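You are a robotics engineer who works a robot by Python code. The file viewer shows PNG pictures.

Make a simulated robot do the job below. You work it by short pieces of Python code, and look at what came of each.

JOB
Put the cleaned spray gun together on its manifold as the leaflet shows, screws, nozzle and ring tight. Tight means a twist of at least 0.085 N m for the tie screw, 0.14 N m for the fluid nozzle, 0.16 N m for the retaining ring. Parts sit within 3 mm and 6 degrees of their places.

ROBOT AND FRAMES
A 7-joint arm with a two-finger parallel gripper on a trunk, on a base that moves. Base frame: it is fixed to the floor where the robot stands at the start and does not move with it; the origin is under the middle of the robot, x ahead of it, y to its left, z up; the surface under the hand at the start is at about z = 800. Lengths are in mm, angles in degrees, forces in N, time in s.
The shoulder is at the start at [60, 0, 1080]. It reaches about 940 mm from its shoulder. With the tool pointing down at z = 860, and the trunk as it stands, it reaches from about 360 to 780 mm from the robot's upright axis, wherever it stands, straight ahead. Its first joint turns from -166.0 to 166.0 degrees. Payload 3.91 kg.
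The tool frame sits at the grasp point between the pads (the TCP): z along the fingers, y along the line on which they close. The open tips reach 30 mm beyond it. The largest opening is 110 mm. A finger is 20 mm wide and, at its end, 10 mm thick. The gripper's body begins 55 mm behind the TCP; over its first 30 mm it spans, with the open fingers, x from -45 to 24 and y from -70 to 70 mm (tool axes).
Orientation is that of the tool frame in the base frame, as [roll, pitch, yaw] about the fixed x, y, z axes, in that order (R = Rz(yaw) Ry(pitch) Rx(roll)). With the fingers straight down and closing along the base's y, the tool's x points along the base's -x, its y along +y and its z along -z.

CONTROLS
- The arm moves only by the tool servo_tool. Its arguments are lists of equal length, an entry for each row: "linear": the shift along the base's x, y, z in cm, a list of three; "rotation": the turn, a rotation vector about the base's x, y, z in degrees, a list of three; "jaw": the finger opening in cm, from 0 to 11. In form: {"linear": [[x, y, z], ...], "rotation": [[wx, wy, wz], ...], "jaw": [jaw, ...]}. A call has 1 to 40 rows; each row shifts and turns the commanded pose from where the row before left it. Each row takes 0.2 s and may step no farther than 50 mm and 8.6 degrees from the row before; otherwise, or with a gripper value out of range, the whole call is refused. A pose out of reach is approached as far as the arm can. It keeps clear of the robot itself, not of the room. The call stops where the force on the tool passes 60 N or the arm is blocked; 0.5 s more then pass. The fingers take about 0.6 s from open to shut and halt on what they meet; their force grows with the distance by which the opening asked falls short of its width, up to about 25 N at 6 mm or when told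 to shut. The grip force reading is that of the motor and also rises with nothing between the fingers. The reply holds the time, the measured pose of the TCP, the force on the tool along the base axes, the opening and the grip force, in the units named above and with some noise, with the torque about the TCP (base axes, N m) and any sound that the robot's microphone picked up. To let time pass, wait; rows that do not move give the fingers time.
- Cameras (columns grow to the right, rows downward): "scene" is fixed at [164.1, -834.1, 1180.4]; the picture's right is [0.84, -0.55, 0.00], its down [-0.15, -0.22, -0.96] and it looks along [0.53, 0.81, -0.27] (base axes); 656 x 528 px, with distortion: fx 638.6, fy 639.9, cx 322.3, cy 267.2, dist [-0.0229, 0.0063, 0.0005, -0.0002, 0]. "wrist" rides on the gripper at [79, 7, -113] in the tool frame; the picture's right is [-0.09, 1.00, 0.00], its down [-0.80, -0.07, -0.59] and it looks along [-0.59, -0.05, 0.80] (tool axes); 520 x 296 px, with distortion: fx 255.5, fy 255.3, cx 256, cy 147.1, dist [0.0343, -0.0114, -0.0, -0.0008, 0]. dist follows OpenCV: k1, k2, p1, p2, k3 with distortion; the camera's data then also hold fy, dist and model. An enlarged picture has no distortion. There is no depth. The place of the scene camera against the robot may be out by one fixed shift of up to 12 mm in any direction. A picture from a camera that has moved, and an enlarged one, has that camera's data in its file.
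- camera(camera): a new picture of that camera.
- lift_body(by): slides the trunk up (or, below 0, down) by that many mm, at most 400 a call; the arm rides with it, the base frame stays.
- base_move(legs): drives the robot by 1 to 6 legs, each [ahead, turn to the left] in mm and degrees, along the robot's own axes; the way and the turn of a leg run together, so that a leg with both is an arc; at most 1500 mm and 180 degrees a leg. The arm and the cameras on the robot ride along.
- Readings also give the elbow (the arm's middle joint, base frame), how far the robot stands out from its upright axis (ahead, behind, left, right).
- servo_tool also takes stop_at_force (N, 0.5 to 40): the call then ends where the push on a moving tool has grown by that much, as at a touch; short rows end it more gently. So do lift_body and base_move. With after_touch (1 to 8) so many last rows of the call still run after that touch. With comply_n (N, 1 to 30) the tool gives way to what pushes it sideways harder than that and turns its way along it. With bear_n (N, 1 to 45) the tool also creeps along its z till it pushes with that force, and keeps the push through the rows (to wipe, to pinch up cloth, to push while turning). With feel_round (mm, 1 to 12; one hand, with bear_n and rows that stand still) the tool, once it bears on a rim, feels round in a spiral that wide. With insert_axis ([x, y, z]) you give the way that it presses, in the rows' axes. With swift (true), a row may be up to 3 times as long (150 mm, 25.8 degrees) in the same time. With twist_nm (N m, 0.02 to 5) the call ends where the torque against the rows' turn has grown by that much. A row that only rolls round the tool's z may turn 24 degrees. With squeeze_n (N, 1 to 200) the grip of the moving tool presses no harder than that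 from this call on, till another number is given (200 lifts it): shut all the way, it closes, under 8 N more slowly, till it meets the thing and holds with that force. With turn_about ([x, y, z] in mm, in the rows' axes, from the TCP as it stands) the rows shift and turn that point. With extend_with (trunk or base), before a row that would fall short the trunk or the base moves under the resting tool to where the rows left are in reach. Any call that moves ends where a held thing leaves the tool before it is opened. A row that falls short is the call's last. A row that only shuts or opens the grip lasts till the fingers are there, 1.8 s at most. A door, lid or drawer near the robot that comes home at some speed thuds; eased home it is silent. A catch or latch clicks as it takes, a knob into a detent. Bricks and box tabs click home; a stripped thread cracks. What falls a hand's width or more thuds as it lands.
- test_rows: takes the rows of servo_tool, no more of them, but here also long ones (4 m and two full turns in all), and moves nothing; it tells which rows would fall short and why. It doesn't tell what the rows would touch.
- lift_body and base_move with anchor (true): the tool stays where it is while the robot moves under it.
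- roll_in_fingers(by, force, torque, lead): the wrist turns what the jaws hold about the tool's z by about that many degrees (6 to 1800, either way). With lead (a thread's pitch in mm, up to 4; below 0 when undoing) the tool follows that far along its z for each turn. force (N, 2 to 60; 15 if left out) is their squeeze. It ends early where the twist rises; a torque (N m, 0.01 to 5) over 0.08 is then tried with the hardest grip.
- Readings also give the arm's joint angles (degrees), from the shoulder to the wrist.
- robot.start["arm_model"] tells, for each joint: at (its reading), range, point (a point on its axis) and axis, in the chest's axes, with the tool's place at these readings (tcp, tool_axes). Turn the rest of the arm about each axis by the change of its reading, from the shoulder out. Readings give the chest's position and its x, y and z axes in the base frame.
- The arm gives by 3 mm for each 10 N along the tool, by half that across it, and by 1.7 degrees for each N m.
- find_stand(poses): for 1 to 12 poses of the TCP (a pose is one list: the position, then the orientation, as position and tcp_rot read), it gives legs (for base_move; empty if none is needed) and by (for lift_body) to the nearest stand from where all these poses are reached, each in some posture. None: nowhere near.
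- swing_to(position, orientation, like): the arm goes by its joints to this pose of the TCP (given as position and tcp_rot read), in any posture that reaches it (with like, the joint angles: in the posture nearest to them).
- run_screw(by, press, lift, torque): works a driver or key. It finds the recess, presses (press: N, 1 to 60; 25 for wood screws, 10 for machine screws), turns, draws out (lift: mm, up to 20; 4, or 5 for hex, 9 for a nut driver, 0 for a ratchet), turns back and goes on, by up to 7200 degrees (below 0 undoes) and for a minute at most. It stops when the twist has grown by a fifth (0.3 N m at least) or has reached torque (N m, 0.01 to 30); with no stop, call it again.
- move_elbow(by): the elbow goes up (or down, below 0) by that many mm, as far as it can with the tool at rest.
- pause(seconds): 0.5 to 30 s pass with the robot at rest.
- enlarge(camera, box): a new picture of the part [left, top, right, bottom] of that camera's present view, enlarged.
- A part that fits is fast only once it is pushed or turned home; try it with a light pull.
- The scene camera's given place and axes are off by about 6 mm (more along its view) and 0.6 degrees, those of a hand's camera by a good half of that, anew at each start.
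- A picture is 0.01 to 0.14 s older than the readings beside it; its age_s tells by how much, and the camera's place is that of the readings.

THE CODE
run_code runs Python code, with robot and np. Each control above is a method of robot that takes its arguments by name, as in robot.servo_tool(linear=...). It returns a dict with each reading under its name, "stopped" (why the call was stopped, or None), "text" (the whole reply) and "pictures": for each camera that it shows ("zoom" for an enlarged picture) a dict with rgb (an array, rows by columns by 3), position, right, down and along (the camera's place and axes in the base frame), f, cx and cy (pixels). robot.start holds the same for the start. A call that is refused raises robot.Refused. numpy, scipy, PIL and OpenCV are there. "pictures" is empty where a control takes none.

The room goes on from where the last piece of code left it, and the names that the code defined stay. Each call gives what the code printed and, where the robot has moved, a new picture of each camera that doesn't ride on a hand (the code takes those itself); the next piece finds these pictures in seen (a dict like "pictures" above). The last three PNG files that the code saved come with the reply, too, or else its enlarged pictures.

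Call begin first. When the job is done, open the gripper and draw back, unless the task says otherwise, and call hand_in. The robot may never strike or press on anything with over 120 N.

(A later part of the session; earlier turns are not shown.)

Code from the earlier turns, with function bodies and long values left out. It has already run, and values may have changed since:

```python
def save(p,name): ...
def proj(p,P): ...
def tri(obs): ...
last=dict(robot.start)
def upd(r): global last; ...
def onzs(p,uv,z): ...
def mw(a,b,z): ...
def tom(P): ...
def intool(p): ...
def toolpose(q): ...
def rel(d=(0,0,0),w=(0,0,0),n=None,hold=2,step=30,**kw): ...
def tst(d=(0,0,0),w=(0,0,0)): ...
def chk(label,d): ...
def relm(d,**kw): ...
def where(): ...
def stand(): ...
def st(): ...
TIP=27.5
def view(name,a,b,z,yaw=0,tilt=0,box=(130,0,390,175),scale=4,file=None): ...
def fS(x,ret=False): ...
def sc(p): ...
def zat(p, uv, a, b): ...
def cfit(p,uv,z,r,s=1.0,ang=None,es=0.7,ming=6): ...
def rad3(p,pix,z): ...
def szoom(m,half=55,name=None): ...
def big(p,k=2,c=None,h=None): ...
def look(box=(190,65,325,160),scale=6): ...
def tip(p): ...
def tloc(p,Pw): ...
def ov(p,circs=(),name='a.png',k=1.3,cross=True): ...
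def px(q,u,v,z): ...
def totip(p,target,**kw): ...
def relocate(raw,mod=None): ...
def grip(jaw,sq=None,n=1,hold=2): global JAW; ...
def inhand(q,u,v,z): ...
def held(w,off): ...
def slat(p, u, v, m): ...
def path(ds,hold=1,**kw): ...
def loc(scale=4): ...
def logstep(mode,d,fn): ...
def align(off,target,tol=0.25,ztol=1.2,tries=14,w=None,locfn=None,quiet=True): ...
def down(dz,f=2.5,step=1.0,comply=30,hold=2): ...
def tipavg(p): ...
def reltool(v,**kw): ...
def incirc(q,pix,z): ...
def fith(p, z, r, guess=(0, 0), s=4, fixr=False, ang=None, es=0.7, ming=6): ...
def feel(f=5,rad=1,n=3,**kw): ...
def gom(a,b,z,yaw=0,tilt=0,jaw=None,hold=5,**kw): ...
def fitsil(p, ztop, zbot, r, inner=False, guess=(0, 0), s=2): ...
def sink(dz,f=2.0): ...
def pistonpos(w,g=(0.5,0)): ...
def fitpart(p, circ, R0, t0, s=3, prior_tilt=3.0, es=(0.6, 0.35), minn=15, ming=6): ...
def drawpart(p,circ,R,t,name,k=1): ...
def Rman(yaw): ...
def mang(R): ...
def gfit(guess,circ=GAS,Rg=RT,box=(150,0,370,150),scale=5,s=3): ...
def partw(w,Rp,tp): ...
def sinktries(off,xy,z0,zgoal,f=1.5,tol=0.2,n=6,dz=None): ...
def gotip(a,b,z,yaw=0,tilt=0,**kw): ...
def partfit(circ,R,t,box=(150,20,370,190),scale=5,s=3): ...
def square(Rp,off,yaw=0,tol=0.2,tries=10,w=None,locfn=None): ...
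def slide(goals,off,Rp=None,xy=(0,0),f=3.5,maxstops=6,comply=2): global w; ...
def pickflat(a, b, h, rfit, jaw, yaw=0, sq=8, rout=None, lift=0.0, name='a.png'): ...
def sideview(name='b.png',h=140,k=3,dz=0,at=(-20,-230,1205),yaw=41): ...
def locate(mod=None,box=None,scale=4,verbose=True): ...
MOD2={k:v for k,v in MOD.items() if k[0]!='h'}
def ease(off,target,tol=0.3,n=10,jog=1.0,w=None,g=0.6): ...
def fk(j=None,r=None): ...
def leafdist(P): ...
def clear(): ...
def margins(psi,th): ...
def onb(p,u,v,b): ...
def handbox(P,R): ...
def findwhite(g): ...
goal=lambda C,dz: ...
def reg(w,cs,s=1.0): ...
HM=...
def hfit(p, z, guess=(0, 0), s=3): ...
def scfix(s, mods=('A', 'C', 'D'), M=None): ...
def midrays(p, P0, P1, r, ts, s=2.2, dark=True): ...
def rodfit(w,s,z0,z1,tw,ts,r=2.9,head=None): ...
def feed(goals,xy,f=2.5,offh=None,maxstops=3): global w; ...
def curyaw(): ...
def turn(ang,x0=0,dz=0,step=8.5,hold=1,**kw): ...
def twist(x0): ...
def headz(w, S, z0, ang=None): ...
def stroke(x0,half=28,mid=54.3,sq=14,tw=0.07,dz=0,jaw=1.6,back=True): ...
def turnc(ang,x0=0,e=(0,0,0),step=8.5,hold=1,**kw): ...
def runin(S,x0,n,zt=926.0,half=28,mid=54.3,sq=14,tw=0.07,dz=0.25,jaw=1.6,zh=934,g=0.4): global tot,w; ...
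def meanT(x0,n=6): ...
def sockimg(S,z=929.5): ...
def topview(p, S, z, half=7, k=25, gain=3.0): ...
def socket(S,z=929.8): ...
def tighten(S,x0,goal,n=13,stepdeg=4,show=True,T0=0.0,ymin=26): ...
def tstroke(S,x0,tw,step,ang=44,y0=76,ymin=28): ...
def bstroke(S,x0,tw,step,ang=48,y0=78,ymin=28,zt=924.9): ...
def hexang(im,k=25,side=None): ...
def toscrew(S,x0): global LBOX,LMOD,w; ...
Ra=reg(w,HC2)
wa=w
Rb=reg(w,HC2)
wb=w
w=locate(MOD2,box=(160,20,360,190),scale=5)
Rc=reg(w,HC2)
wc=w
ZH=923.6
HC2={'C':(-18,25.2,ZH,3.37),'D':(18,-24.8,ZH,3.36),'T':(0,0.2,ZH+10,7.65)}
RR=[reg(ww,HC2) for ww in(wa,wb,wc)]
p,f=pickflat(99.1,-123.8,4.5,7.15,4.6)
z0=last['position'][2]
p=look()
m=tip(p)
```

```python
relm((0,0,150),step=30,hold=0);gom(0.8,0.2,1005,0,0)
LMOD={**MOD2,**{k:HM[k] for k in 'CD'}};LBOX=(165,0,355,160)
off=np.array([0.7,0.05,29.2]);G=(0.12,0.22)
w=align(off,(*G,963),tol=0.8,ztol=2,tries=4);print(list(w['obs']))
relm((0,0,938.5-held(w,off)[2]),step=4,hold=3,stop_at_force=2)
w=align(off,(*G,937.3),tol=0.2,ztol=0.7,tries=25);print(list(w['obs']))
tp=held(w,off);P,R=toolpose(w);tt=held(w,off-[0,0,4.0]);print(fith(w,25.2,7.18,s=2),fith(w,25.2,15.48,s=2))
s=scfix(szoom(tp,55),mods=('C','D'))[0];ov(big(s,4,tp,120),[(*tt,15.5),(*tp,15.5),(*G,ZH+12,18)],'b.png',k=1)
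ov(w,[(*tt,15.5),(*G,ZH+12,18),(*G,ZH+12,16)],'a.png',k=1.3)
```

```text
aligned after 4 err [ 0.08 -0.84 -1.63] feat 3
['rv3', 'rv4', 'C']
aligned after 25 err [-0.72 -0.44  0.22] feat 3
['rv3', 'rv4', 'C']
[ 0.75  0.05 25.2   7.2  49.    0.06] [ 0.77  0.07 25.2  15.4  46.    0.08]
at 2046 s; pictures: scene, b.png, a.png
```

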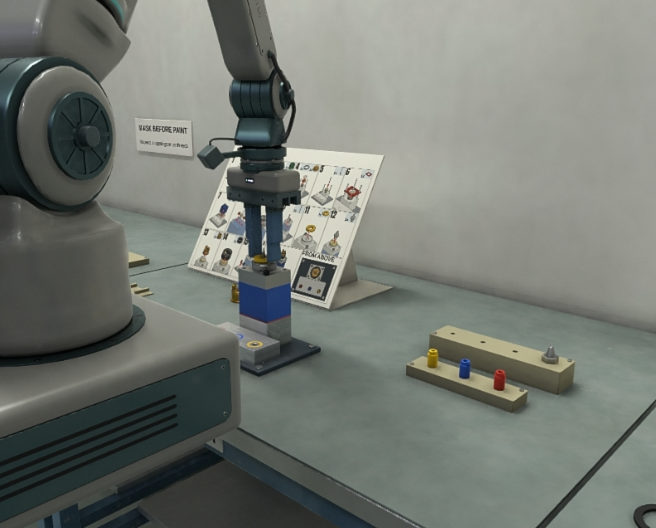

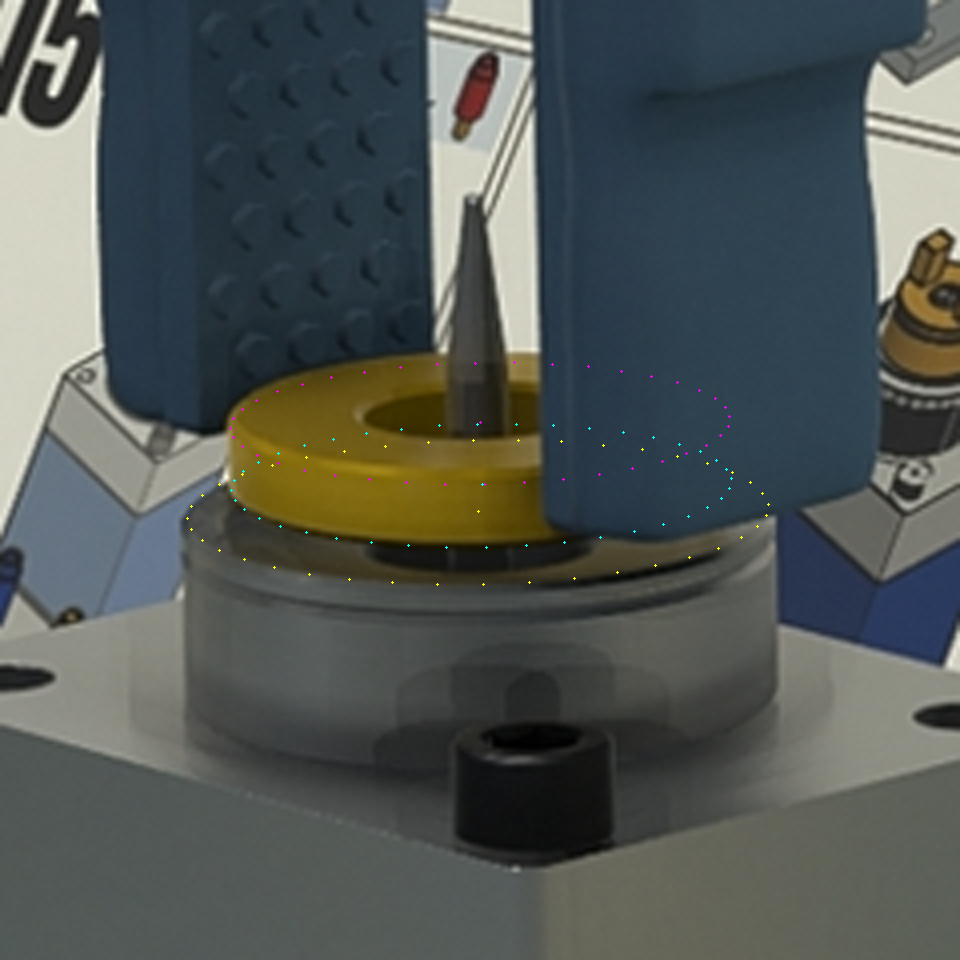

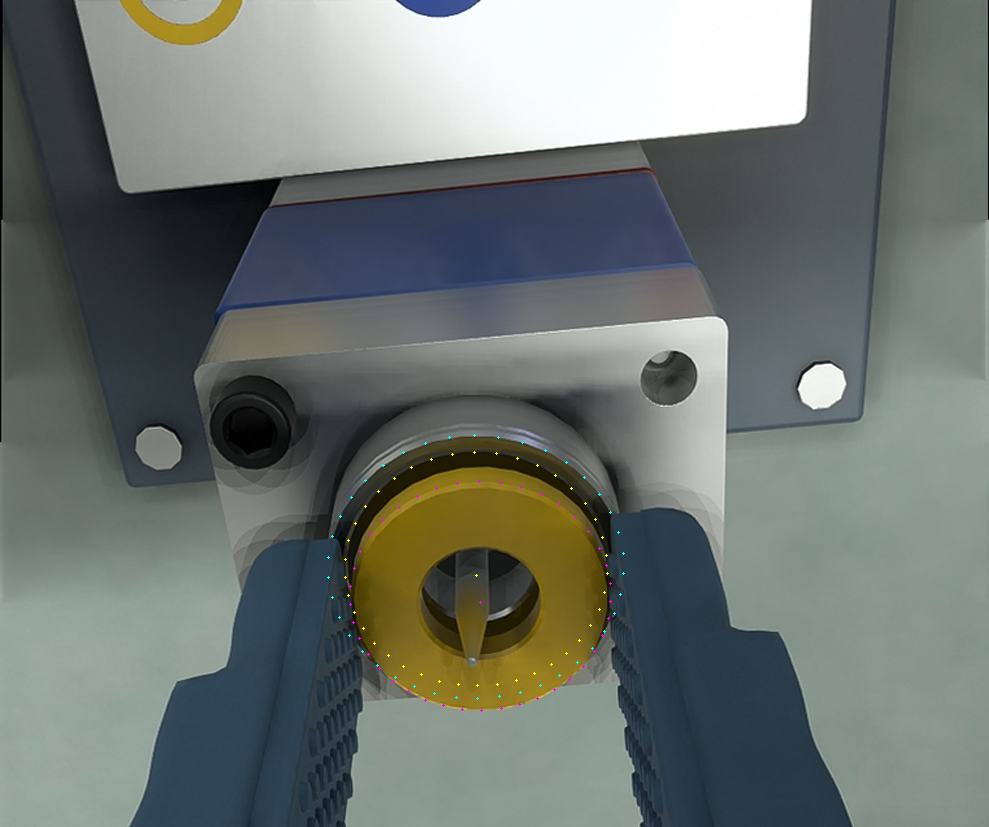

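```python
off=np.array([0.9,0.05,28.9])
w=align(off,(*G,937.2),tol=0.3,ztol=0.9,tries=25)
r=sink(held(w,off)[2]-933.0,2.0);upd(robot.pause(seconds=0.5));w=loc();print(held(w,off),tip(w));st()
tp=held(w,off);s=scfix(szoom(tp,55),mods=('C','D'))[0];save(big(s,4,tp,120),'b.png');save(w,'a.png')
```

```text
aligned after 25 err [-1.46 -0.49 -0.88] feat 3
STOPPED the force on the tool changed by as much as was asked; the commanded pose is now
[  1.43   0.65 935.57] [  2.32   0.6  936.97]
t 2070.5 m [  2.04   1.22 965.4 ] ypr [-0.14  0.3  -0.  ] F [0.6, -0.7, -0.1] [-0.11, -0.25, -0.13] T [-0.02, -0.01, -0.02] w 30.2 g 7.5
at 2070 s; pictures: scene, b.png, a.png
```

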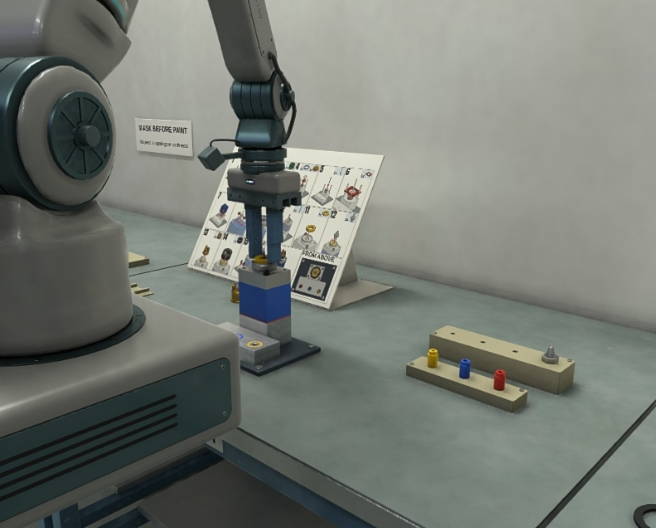

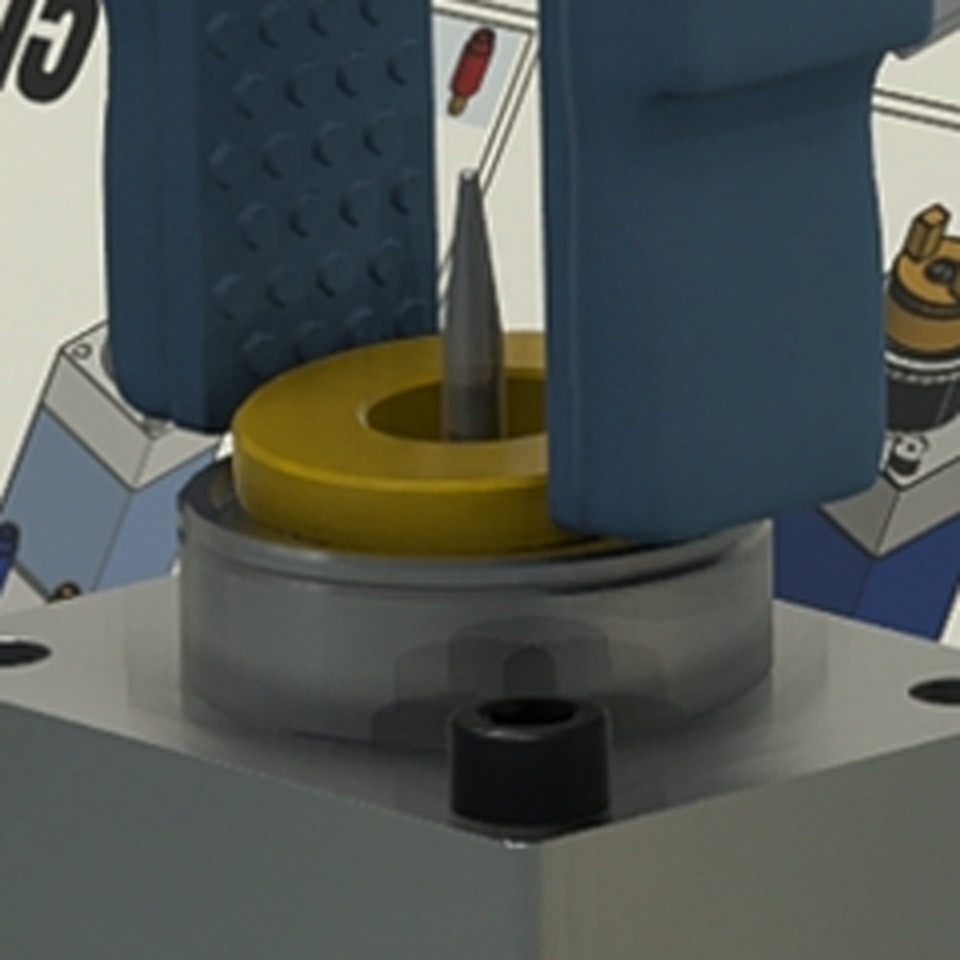

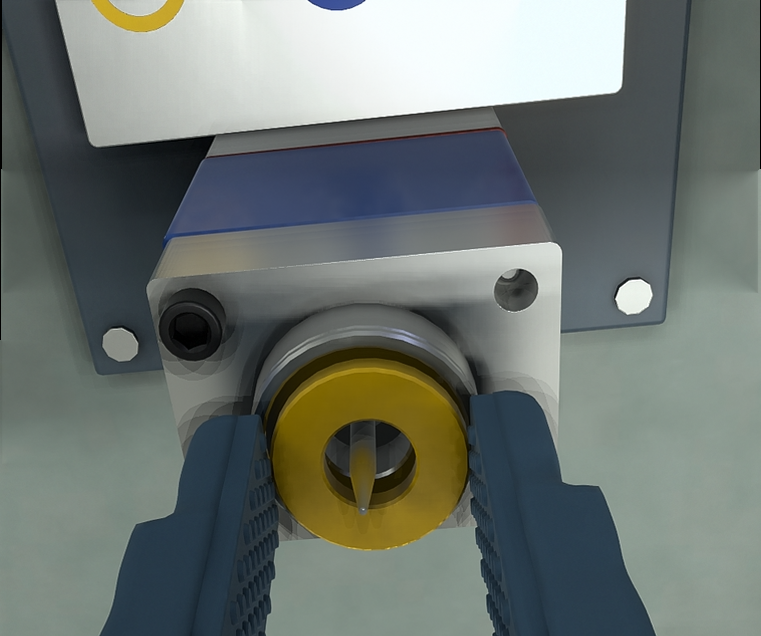

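```python
for i in range(8):
    m=held(w,off);e=np.array(G)-m[:2]
    if np.hypot(*e)<0.35: break
    path([(e[0]*0.8,e[1]*0.8,0)],hold=3,stop_at_force=3);w=loc();print(held(w,off),last.get('mean force'))
tp=held(w,off);s=scfix(szoom(tp,55),mods=('C','D'))[0];save(big(s,4,tp,120),'b.png');save(w,'a.png')
```

```text
[  0.79   0.08 935.58] [-0.1, -0.18, -0.07]
[  0.8   0.1 935.5] [-0.05, -0.01, -0.69]
[ -0.54   0.26 935.43] [-0.13, 0.38, 0.02]
[  0.2    0.88 935.26] [0.21, -0.41, 0.19]
[  0.19  -0.36 935.22] [0.07, 0.06, -0.24]
[  0.35   1.04 935.99] [-0.31, -0.36, -0.23]
[ -0.58   0.58 935.92] [1.36, -0.7, 0.26]
[ -0.73   0.24 935.9 ] [1.96, 0.36, 0.2]
at 2078 s; pictures: scene, b.png, a.png
```

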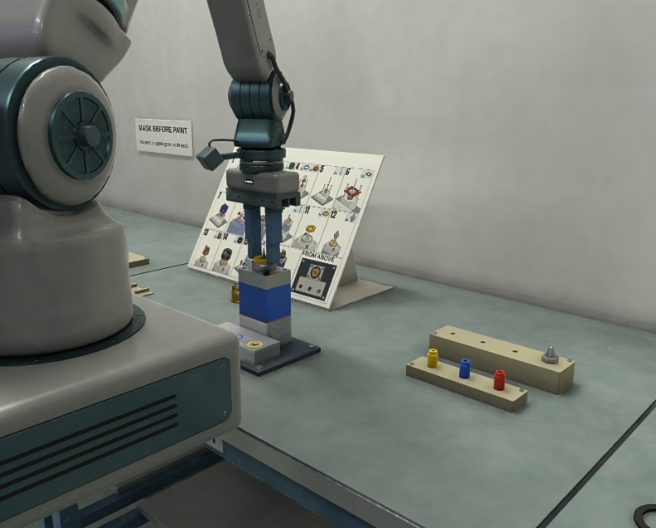

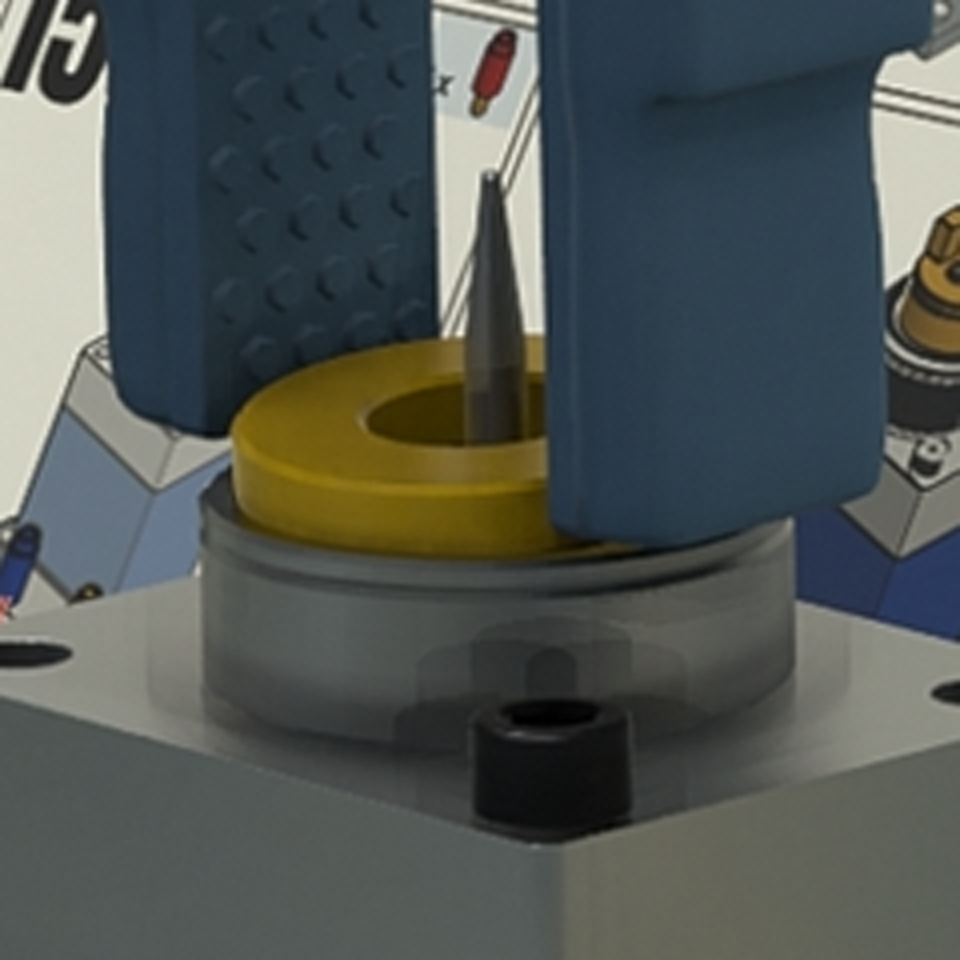

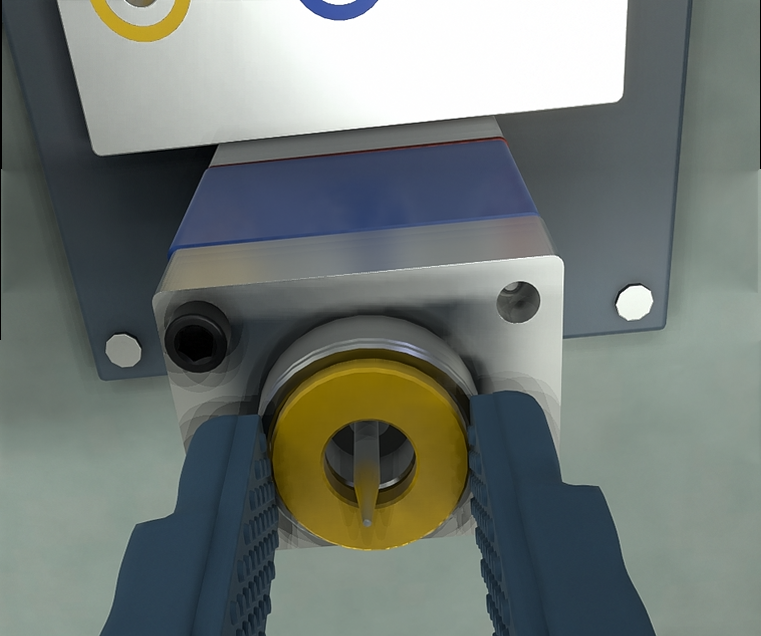

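```python
r=sink(2.2,2.5);upd(robot.pause(seconds=0.5));w=loc();print(held(w,off),tip(w));st()
grip(3.9,hold=3);st();upd(robot.lift_body(by=12));w=loc();save(w,'a.png')
s=scfix(szoom((0,0,937),55),mods=('C','D'))[0];ov(big(s,4,(0,0,937),120),[(*G,ZH+14.2,15.5)],'b.png',k=1)
```

```text
STOPPED the force on the tool changed by as much as was asked; the commanded pose is now
[ -0.65   0.01 934.27] [  0.24  -0.04 935.67]
t 2080.1 m [  0.22   0.94 963.5 ] ypr [-0.14  0.3  -0.  ] F [0.6, -0.6, 0.2] [0.41, 0.46, 0.68] T [0.0, -0.02, 0.01] w 30.2 g 7.8 
t 2081.4 m [  0.35   1.01 963.4 ] ypr [-0.14  0.3  -0.  ] F [0.4, 0.1, -0.1] [0.11, -0.05, -0.01] T [0.04, -0.03, 0.01] w 39.4 g 0.1
at 2082 s; pictures: scene, a.png, b.png
```

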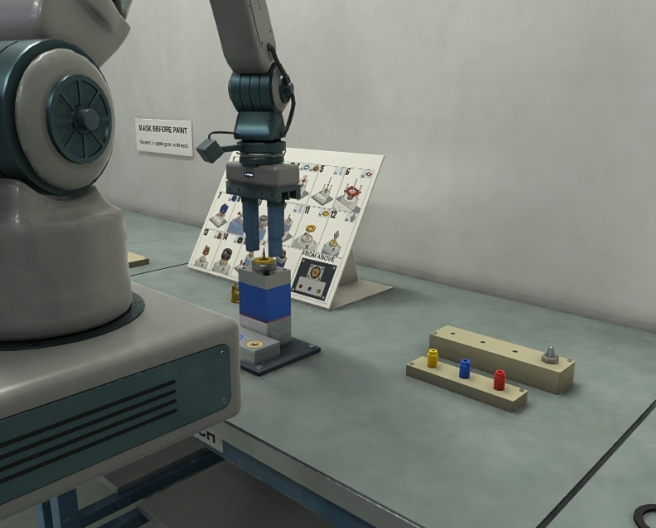

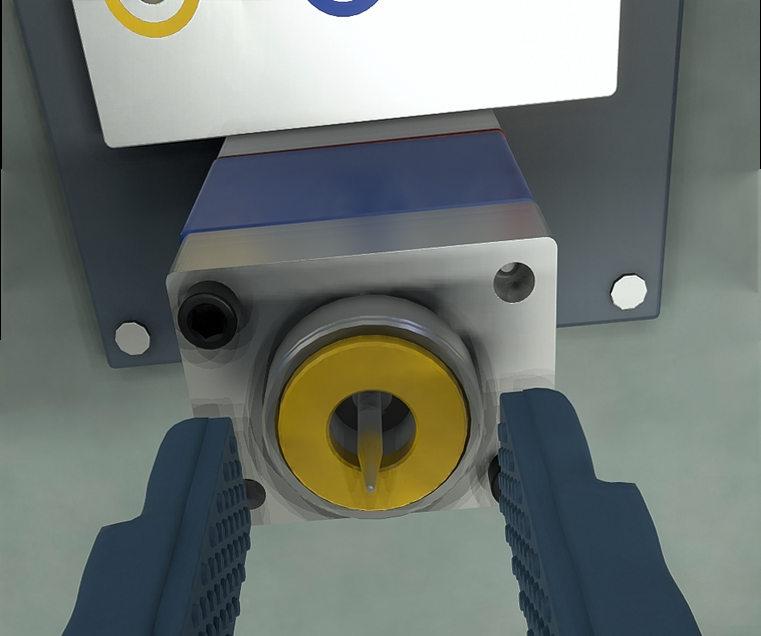

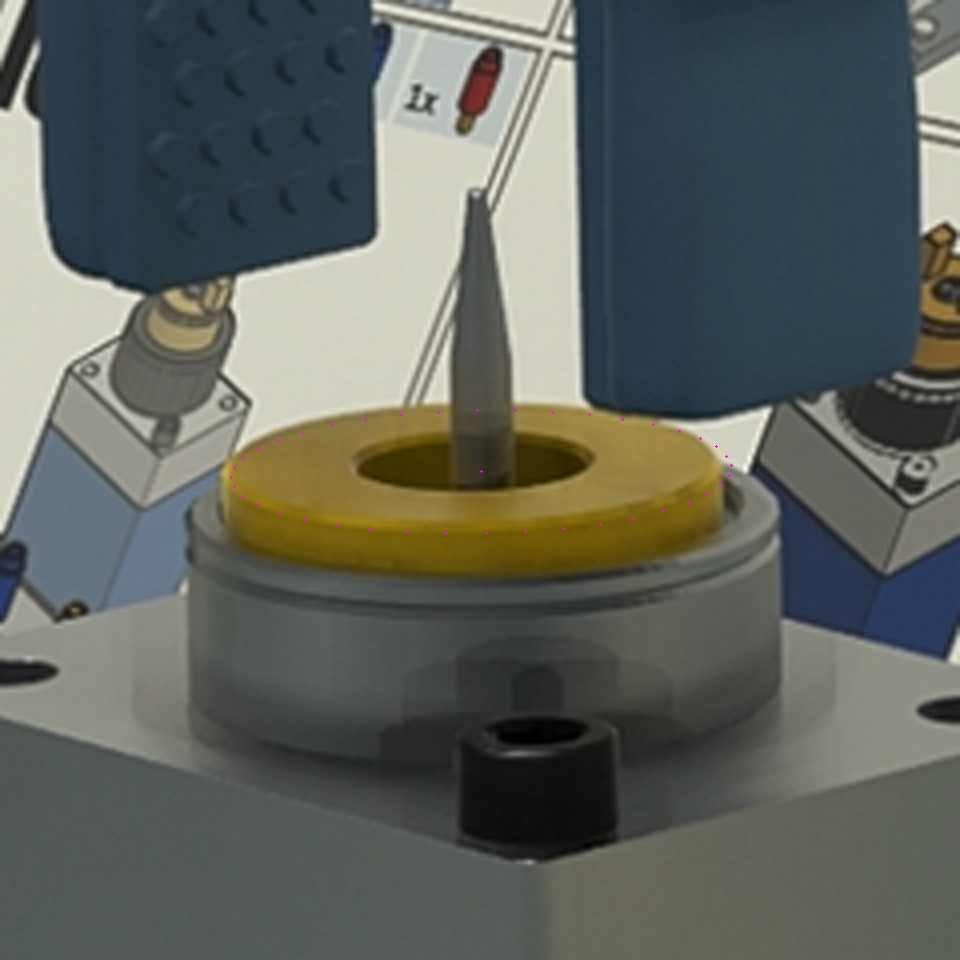

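```python
relm((0,0,35),step=15,hold=1);print(last['trunk travel left (down, up)'])
gom(-15,0,1075,0,0,jaw=5.0,hold=0);upd(robot.lift_body(by=-65));upd(robot.pause(seconds=0.5));print(last['trunk travel left (down, up)'])
YC={'Yi':(-0.5,0,938.2,7.18),'Yo':(-0.5,0,938.2,15.35)}
LBOX=(160,0,360,170);wa=loc(5);Ra=reg(wa,YC);save(wa,'a.png')
gom(0,0,1005,80,0);wb=loc(5);Rb=reg(wb,YC);save(wb,'b.png')
for k in YC:
    P,res=tri([(ww,*proj(ww,mw(*RR[k][:3]))) for ww,RR in((wa,Ra),(wb,Rb)) if k in RR]);print(k,tom(P),res)
```

```text
[-599.0, 11.0]
[-534.0, 76.0]
Yi [ -0.67   0.24 938.2    7.15  56.     0.03]
Yo [ -0.68   0.24 938.2   15.45  60.     0.04]
Yi [ -0.66   0.18 938.2    7.17  53.     0.03]
Yo [ -0.64   0.18 938.2   15.45  50.     0.04]
Yi [ -0.64   0.23 938.12] [0.01, 0.01]
Yo [ -0.62   0.24 938.07] [0.0, 0.0]
at 2090 s; pictures: scene, a.png, b.png
```

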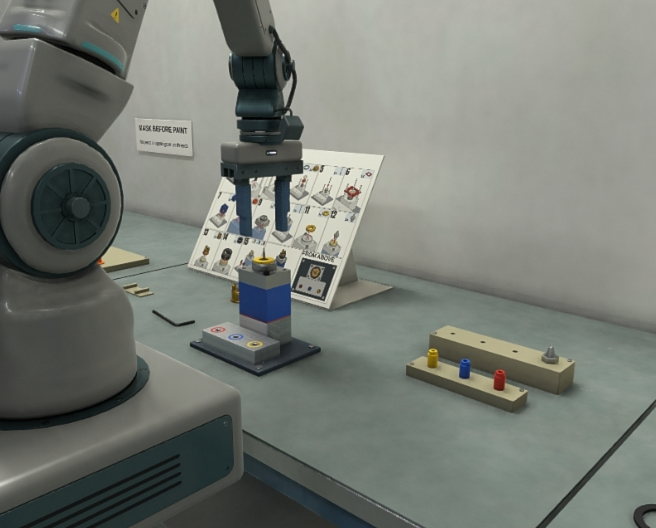

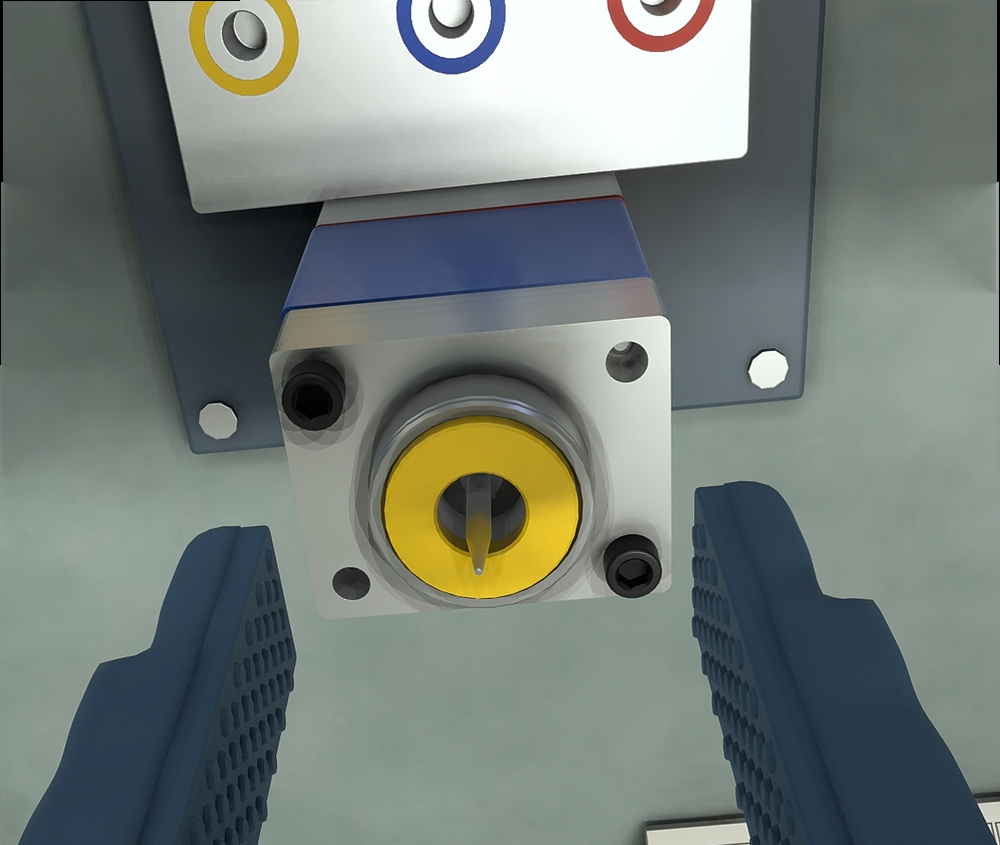

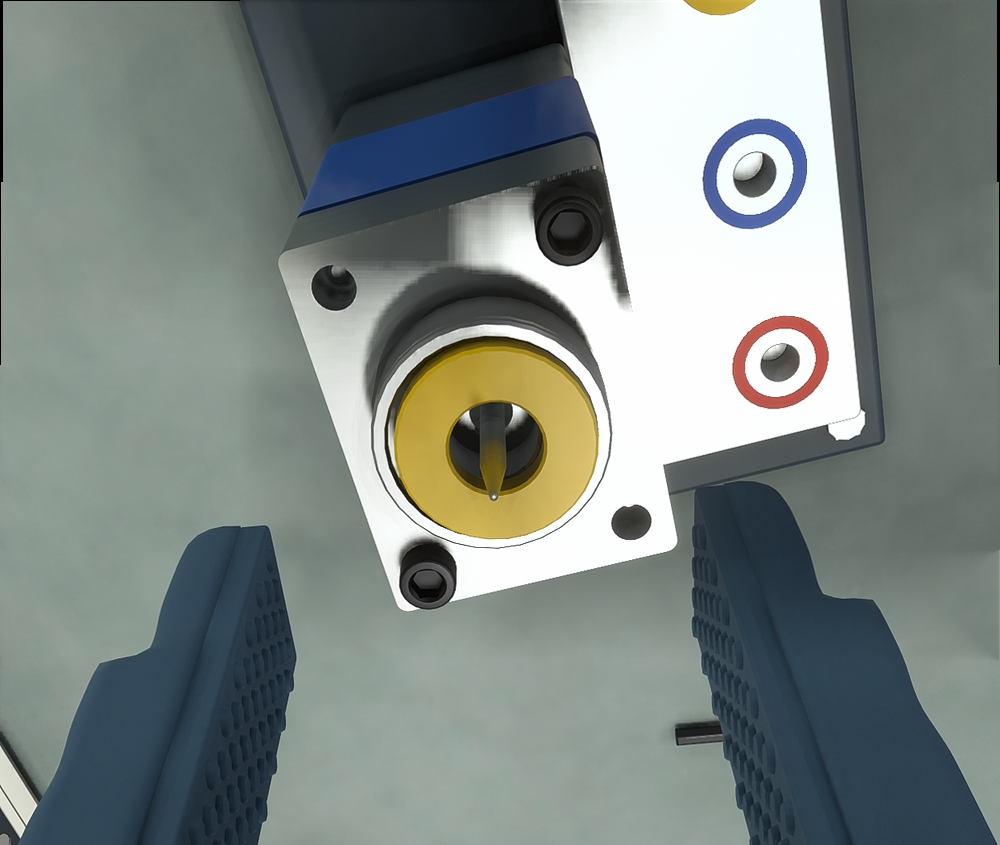

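```python
gom(0.1,0.2,975,90,0,jaw=3.8,step=10)
o=np.array([0,0,TIP]);LBOX=(160,20,370,170)
w=loc();n=0
for i in range(25):
    e=np.array([0.12,0.22,938.8])-held(w,o)
    if abs(e[0])<0.2 and abs(e[1])<1.0 and abs(e[2])<1: break
    if np.linalg.norm(e)>2.5: relm(e,hold=3,step=5)
    else: n+=1;e=e*max(0.4,1/n**0.7);path([(e[0],e[1],2.5),(0,0,e[2]-2.5)],hold=2)
    w=loc()
print(i,held(w,o),list(w['obs']))
sink(held(w,o)[2]-936.5,2);w=loc();m=held(w,o);print(m)
if abs(m[0]-0.12)<0.4:
    grip(0,sq=4,hold=2);st();grip(3.8,hold=2)
upd(robot.lift_body(by=12));w=loc(5);YC={'Yi':(0,0.2,938.1,7.16),'Yo':(0,0.2,938.1,15.45)};Ra=reg(w,YC);save(w,'a.png')
```

```text
2 [ -0.06   0.17 938.7 ] ['bo', 'ro', 'bi', 'ri', 'rv2', 'C', 'D']
[ -0.14   0.24 937.02]
t 2095.6 m [ -0.8   1.4 963.5] ypr [89.96 -0.1   0.2 ] F [0.4, -0.3, -0.4] [-0.35, -0.19, 0.27] T [0.0, 0.0, 0.01] w 30.3 g 2.6 
Yi [  0.09   0.29 938.1    7.17  52.     0.04]
Yo [  0.11   0.28 938.1   15.46  49.     0.04]
at 2097 s; pictures: scene, a.png
```

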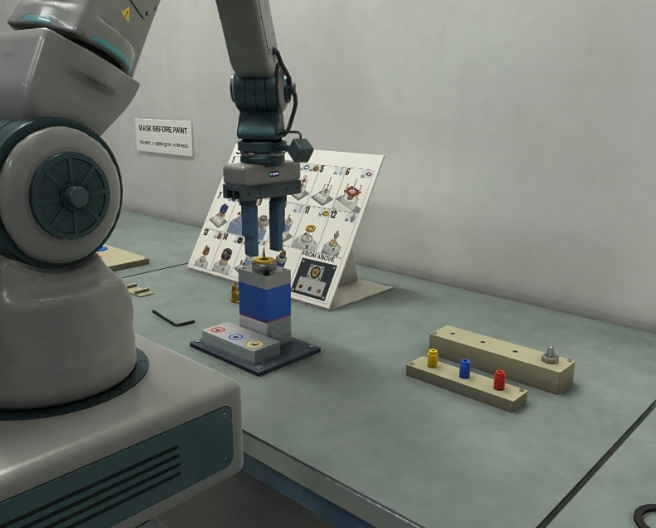

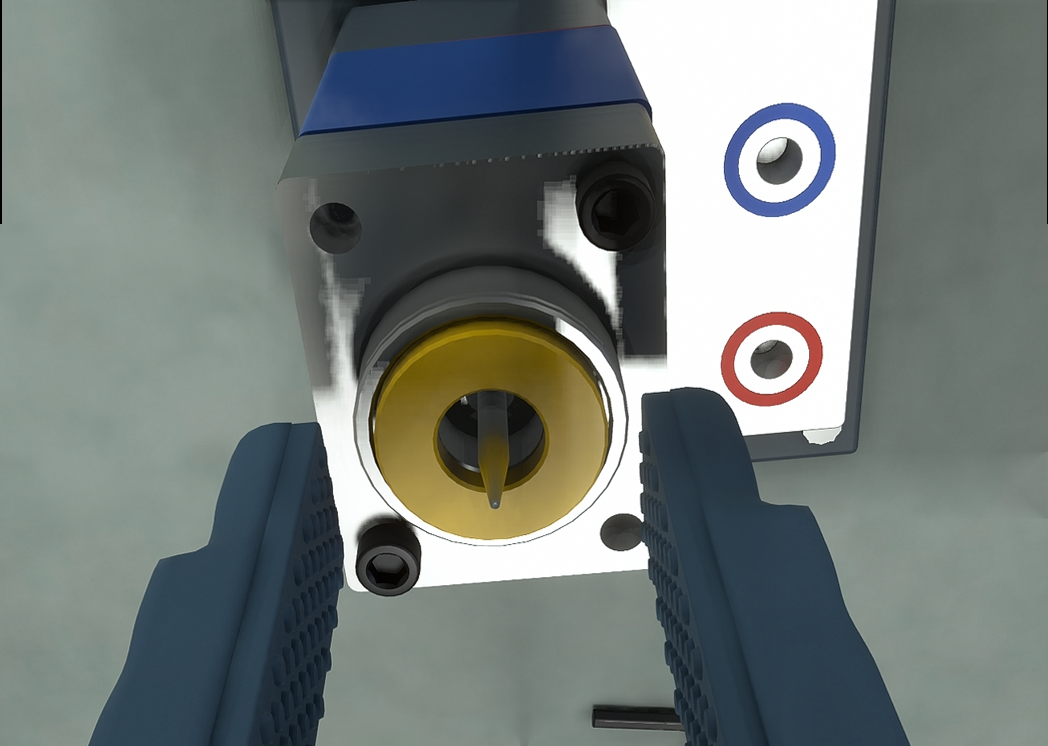

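```python
relm((0,0,45),step=15,hold=0);gom(170,-375,1010,0,0,jaw=3.6,hold=0)
gom(170,-375,860+TIP,0,0,step=20);pa=look();print(tipavg(pa));save(pa,'a.png')
s=szoom((170,-375,845));q=big(s,3,(170,-375,845),120);ov(q,[(170,-375,833.4,10),(170,-375,841,10),(170,-375,854,3)],'b.png',k=1)
```

```text
[ 167.15 -375.49  859.22]
at 2104 s; pictures: scene, a.png, b.png
```

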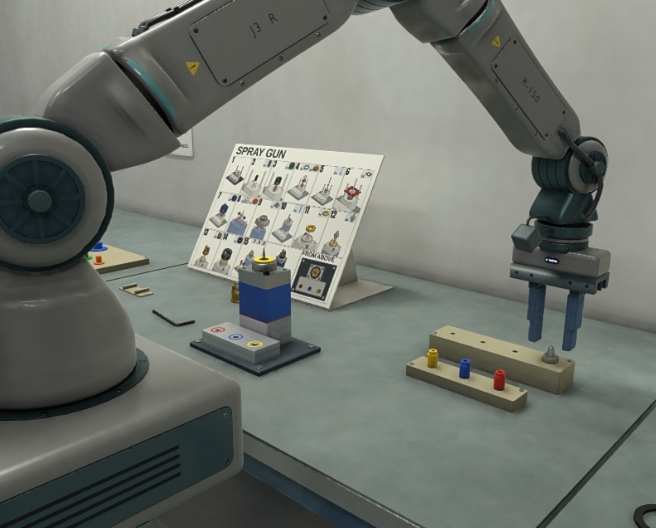

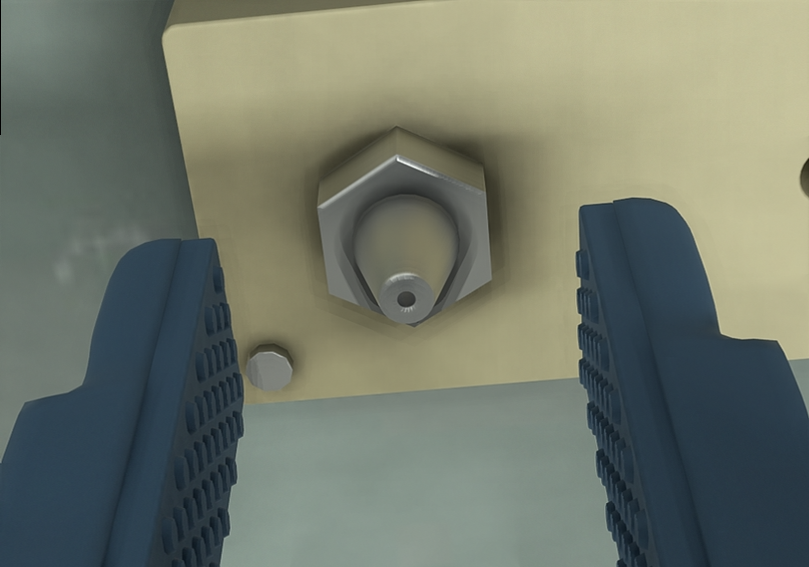

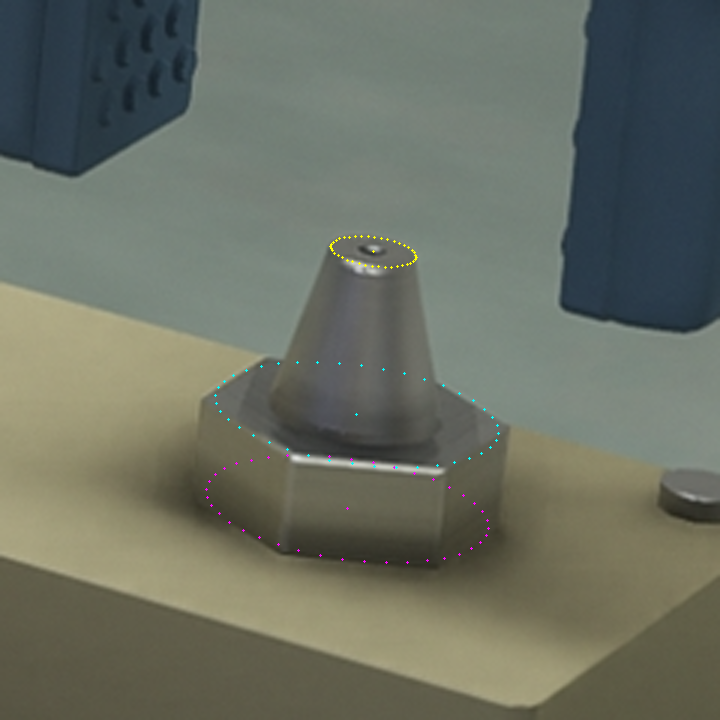

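```python
t=intool(pa);zt=tipavg(pa)[2]
Q=onzs(t,np.array([(398,155),(318,208),(486,191),(329,291),(492,277)],float),TIP+zt-841.0)[:,:2];print(Q)
cen=Q[1:].mean(0);print(cen,'angles',np.degrees(np.arctan2(*(Q-cen).T[::-1])),np.linalg.norm(Q-cen,axis=1))
print(fith(pa,TIP+zt-854.2,1.0,guess=cen,s=2),fith(pa,TIP+zt-854.2,2.9,guess=cen,s=2))
reltool([cen[0],cen[1],zt-845],hold=4,step=5);p=look();zt=tipavg(p)[2];f=fith(p,TIP+zt-854.2,1.0,s=3);print(zt,f)
reltool([f[0]*.8,f[1]*.8,zt-837],hold=3,step=3,stop_at_force=3)
sink(7,2.5);upd(robot.pause(seconds=0.5));p=look();f=fith(p,TIP+833.4-854.2,1.0,s=3);print(tipavg(p),f);st();save(p,'a.png')
```

```text
[[ 8.68  0.38]
 [ 3.13 -9.28]
 [ 3.41  9.88]
 [-7.58 -9.31]
 [-7.56  9.93]]
[-2.15  0.31] angles [   0.39  -61.14   59.85 -119.48  119.34] [10.82 10.94 11.07 11.04 11.04]
[-2.23  0.18 32.52  0.98 60.    0.02] [-2.13  0.16 32.52  3.08 52.    0.07]
845.3972604352518 [ 1.38 -1.4  18.7   0.99 60.    0.02]
STOPPED the force on the tool changed by as much as was asked; the commanded pose is now
[ 171.87 -375.33  834.84] [ 2.36  0.    6.7   0.98 60.    0.02]
t 2108.2 m [ 171.96 -374.09  863.2 ] ypr [-0.14 -0.   -0.2 ] F [-0.4, -0.1, -0.2] [-0.25, 0.1, 0.34] T [-0.01, -0.01, 0.03] w 35.6 g 0.7
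at 2108 s; pictures: scene, a.png
```

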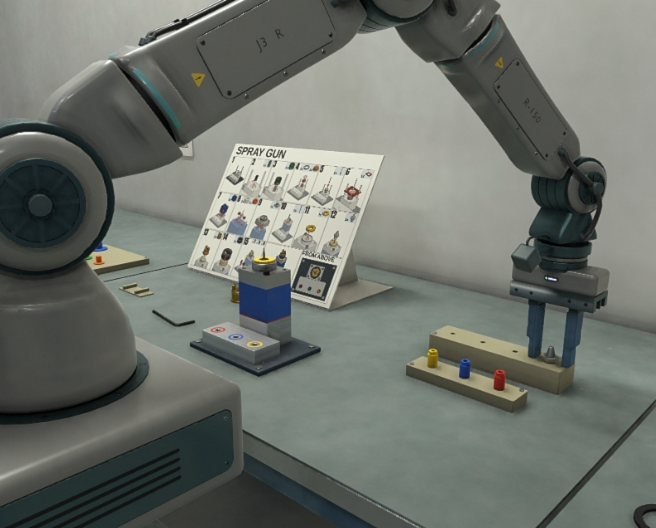

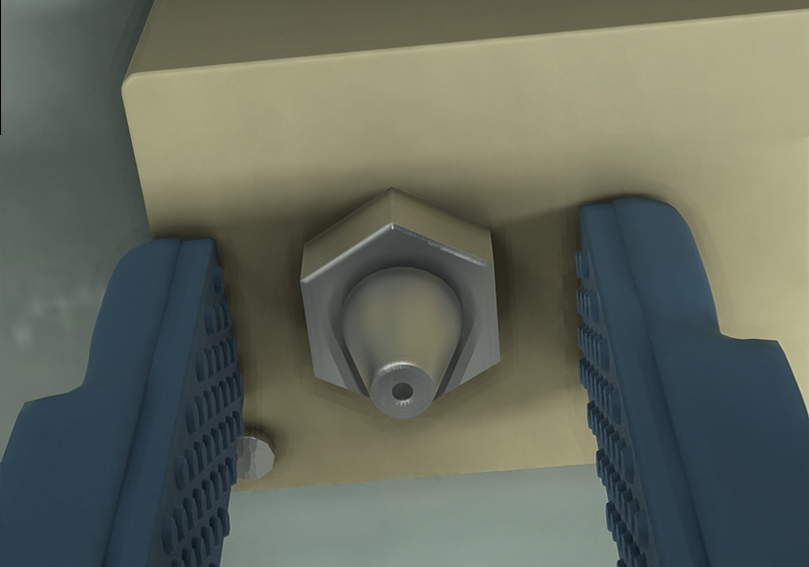

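```python
upd(robot.lift_body(by=1.0))
for i in range(5):
    p=look();zt=tipavg(p)[2];f=fith(p,TIP+zt-854.2,1.0,s=3);print(zt,f)
    if np.hypot(f[0],f[1])<0.55: break
    path([(-f[0]*0.7,f[1]*0.7,2.5),(0,0,-2.5+(835.8-zt)*0.5)],hold=3,stop_at_force=3)
grip(2.5,hold=0);grip(0,sq=15,hold=3);st()
p=look();print(fith(p,TIP+zt-854.2,1.0,s=3))
r=path([(0,0,3)]*10,hold=2,stop_at_force=6);st();p=look();print(fith(p,TIP+zt-854.2,1.0,s=3));save(p,'a.png')
m=tip(p);save(big(szoom(m),3,m,140),'b.png')
```

```text
834.9918027846941 [ 1.41  0.12  8.29  0.99 60.    0.02]
836.1398239906366 [ 0.83  0.48  9.44  0.99 60.    0.02]
835.5319249755623 [-1.1  -1.39  8.83  0.98 60.    0.02]
835.8356765480835 [ 0.69  0.21  9.14  0.98 60.    0.02]
835.962463221488 [-0.89  0.03  9.26  0.98 60.    0.02]
t 2116.9 m [ 171.24 -376.18  862.1 ] ypr [-0.14 -0.   -0.2 ] F [0.3, 0.0, 0.6] [-0.3, 0.39, 0.24] T [0.04, 0.0, 0.0] w 18.5 g 14.6 
[ 1.09 -0.05  9.26  0.98 60.    0.02]
t 2119.5 m [ 171.55 -376.15  892.9 ] ypr [-0.14 -0.   -0.2 ] F [0.3, -0.4, 0.2] [-0.06, -0.51, 0.03] T [0.0, 0.0, 0.02] w 18.5 g 14.7 
[ 1.09 -0.05  9.26  0.98 60.    0.02]
at 2120 s; pictures: scene, a.png, b.png
```

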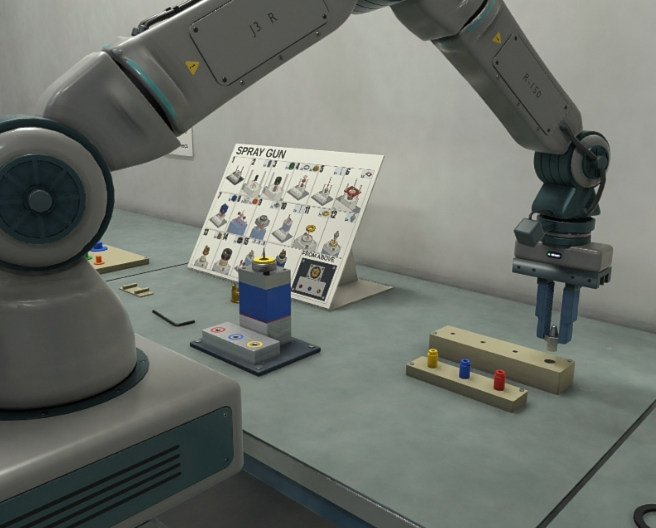

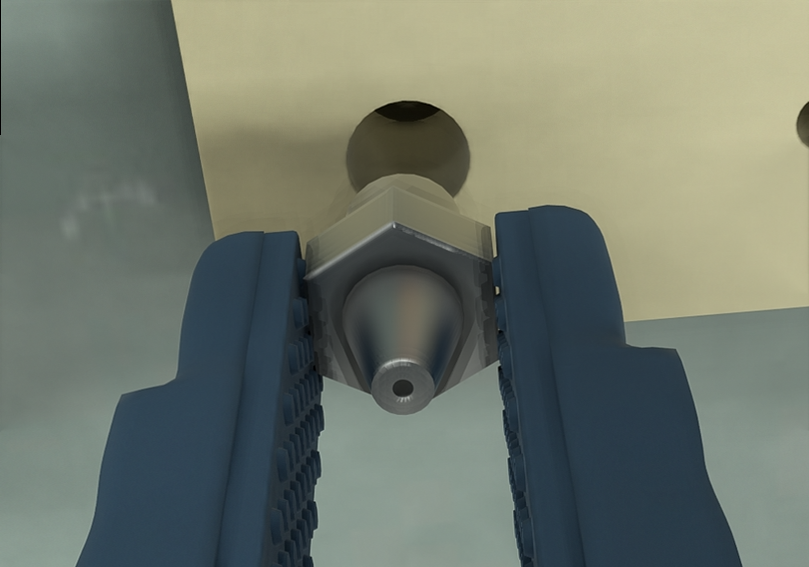

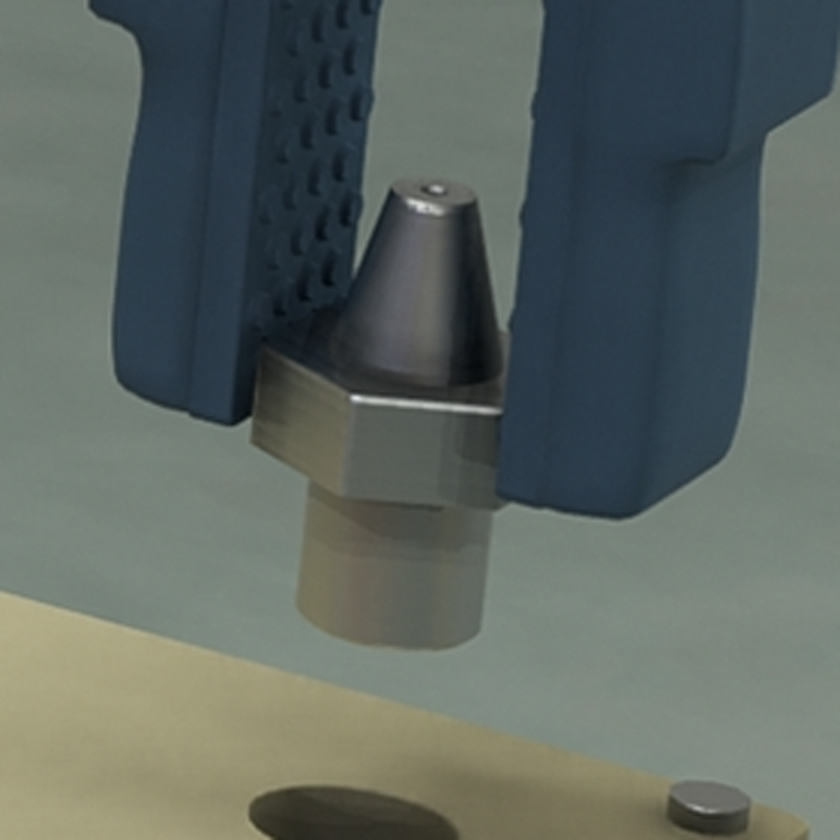

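```python
relm((0,0,140),step=30,hold=0);gom(1,0.2,1025,0,0);gom(1,0.2,1008,0,0,step=8)
LMOD={**MOD2,**{k:HM[k] for k in 'CD'}};LBOX=(165,0,355,160);w=loc(5);print(list(w['obs']))
def nz(z,x=1.09): return held(w,np.array([x,-0.05,z]))
tp=nz(42.5);s=scfix(szoom(tp,55),mods=('C','D'))[0]
q=ov(big(s,4,nz(33),130),[(*nz(9.26),3),(*nz(22.4),9.55),(*nz(30.1),9.55),(*tp,6.5)],'b.png',k=1)
ov(big(w,2,tp,200),[(*nz(9.26),3),(*nz(22.4),9.55),(*nz(30.1),9.55),(*tp,6.5)],'a.png',k=1);print(tp)
```

```text
['rv3', 'rv4', 'C', 'D']
[  1.4   -1.42 965.91]
at 2126 s; pictures: scene, b.png, a.png
```

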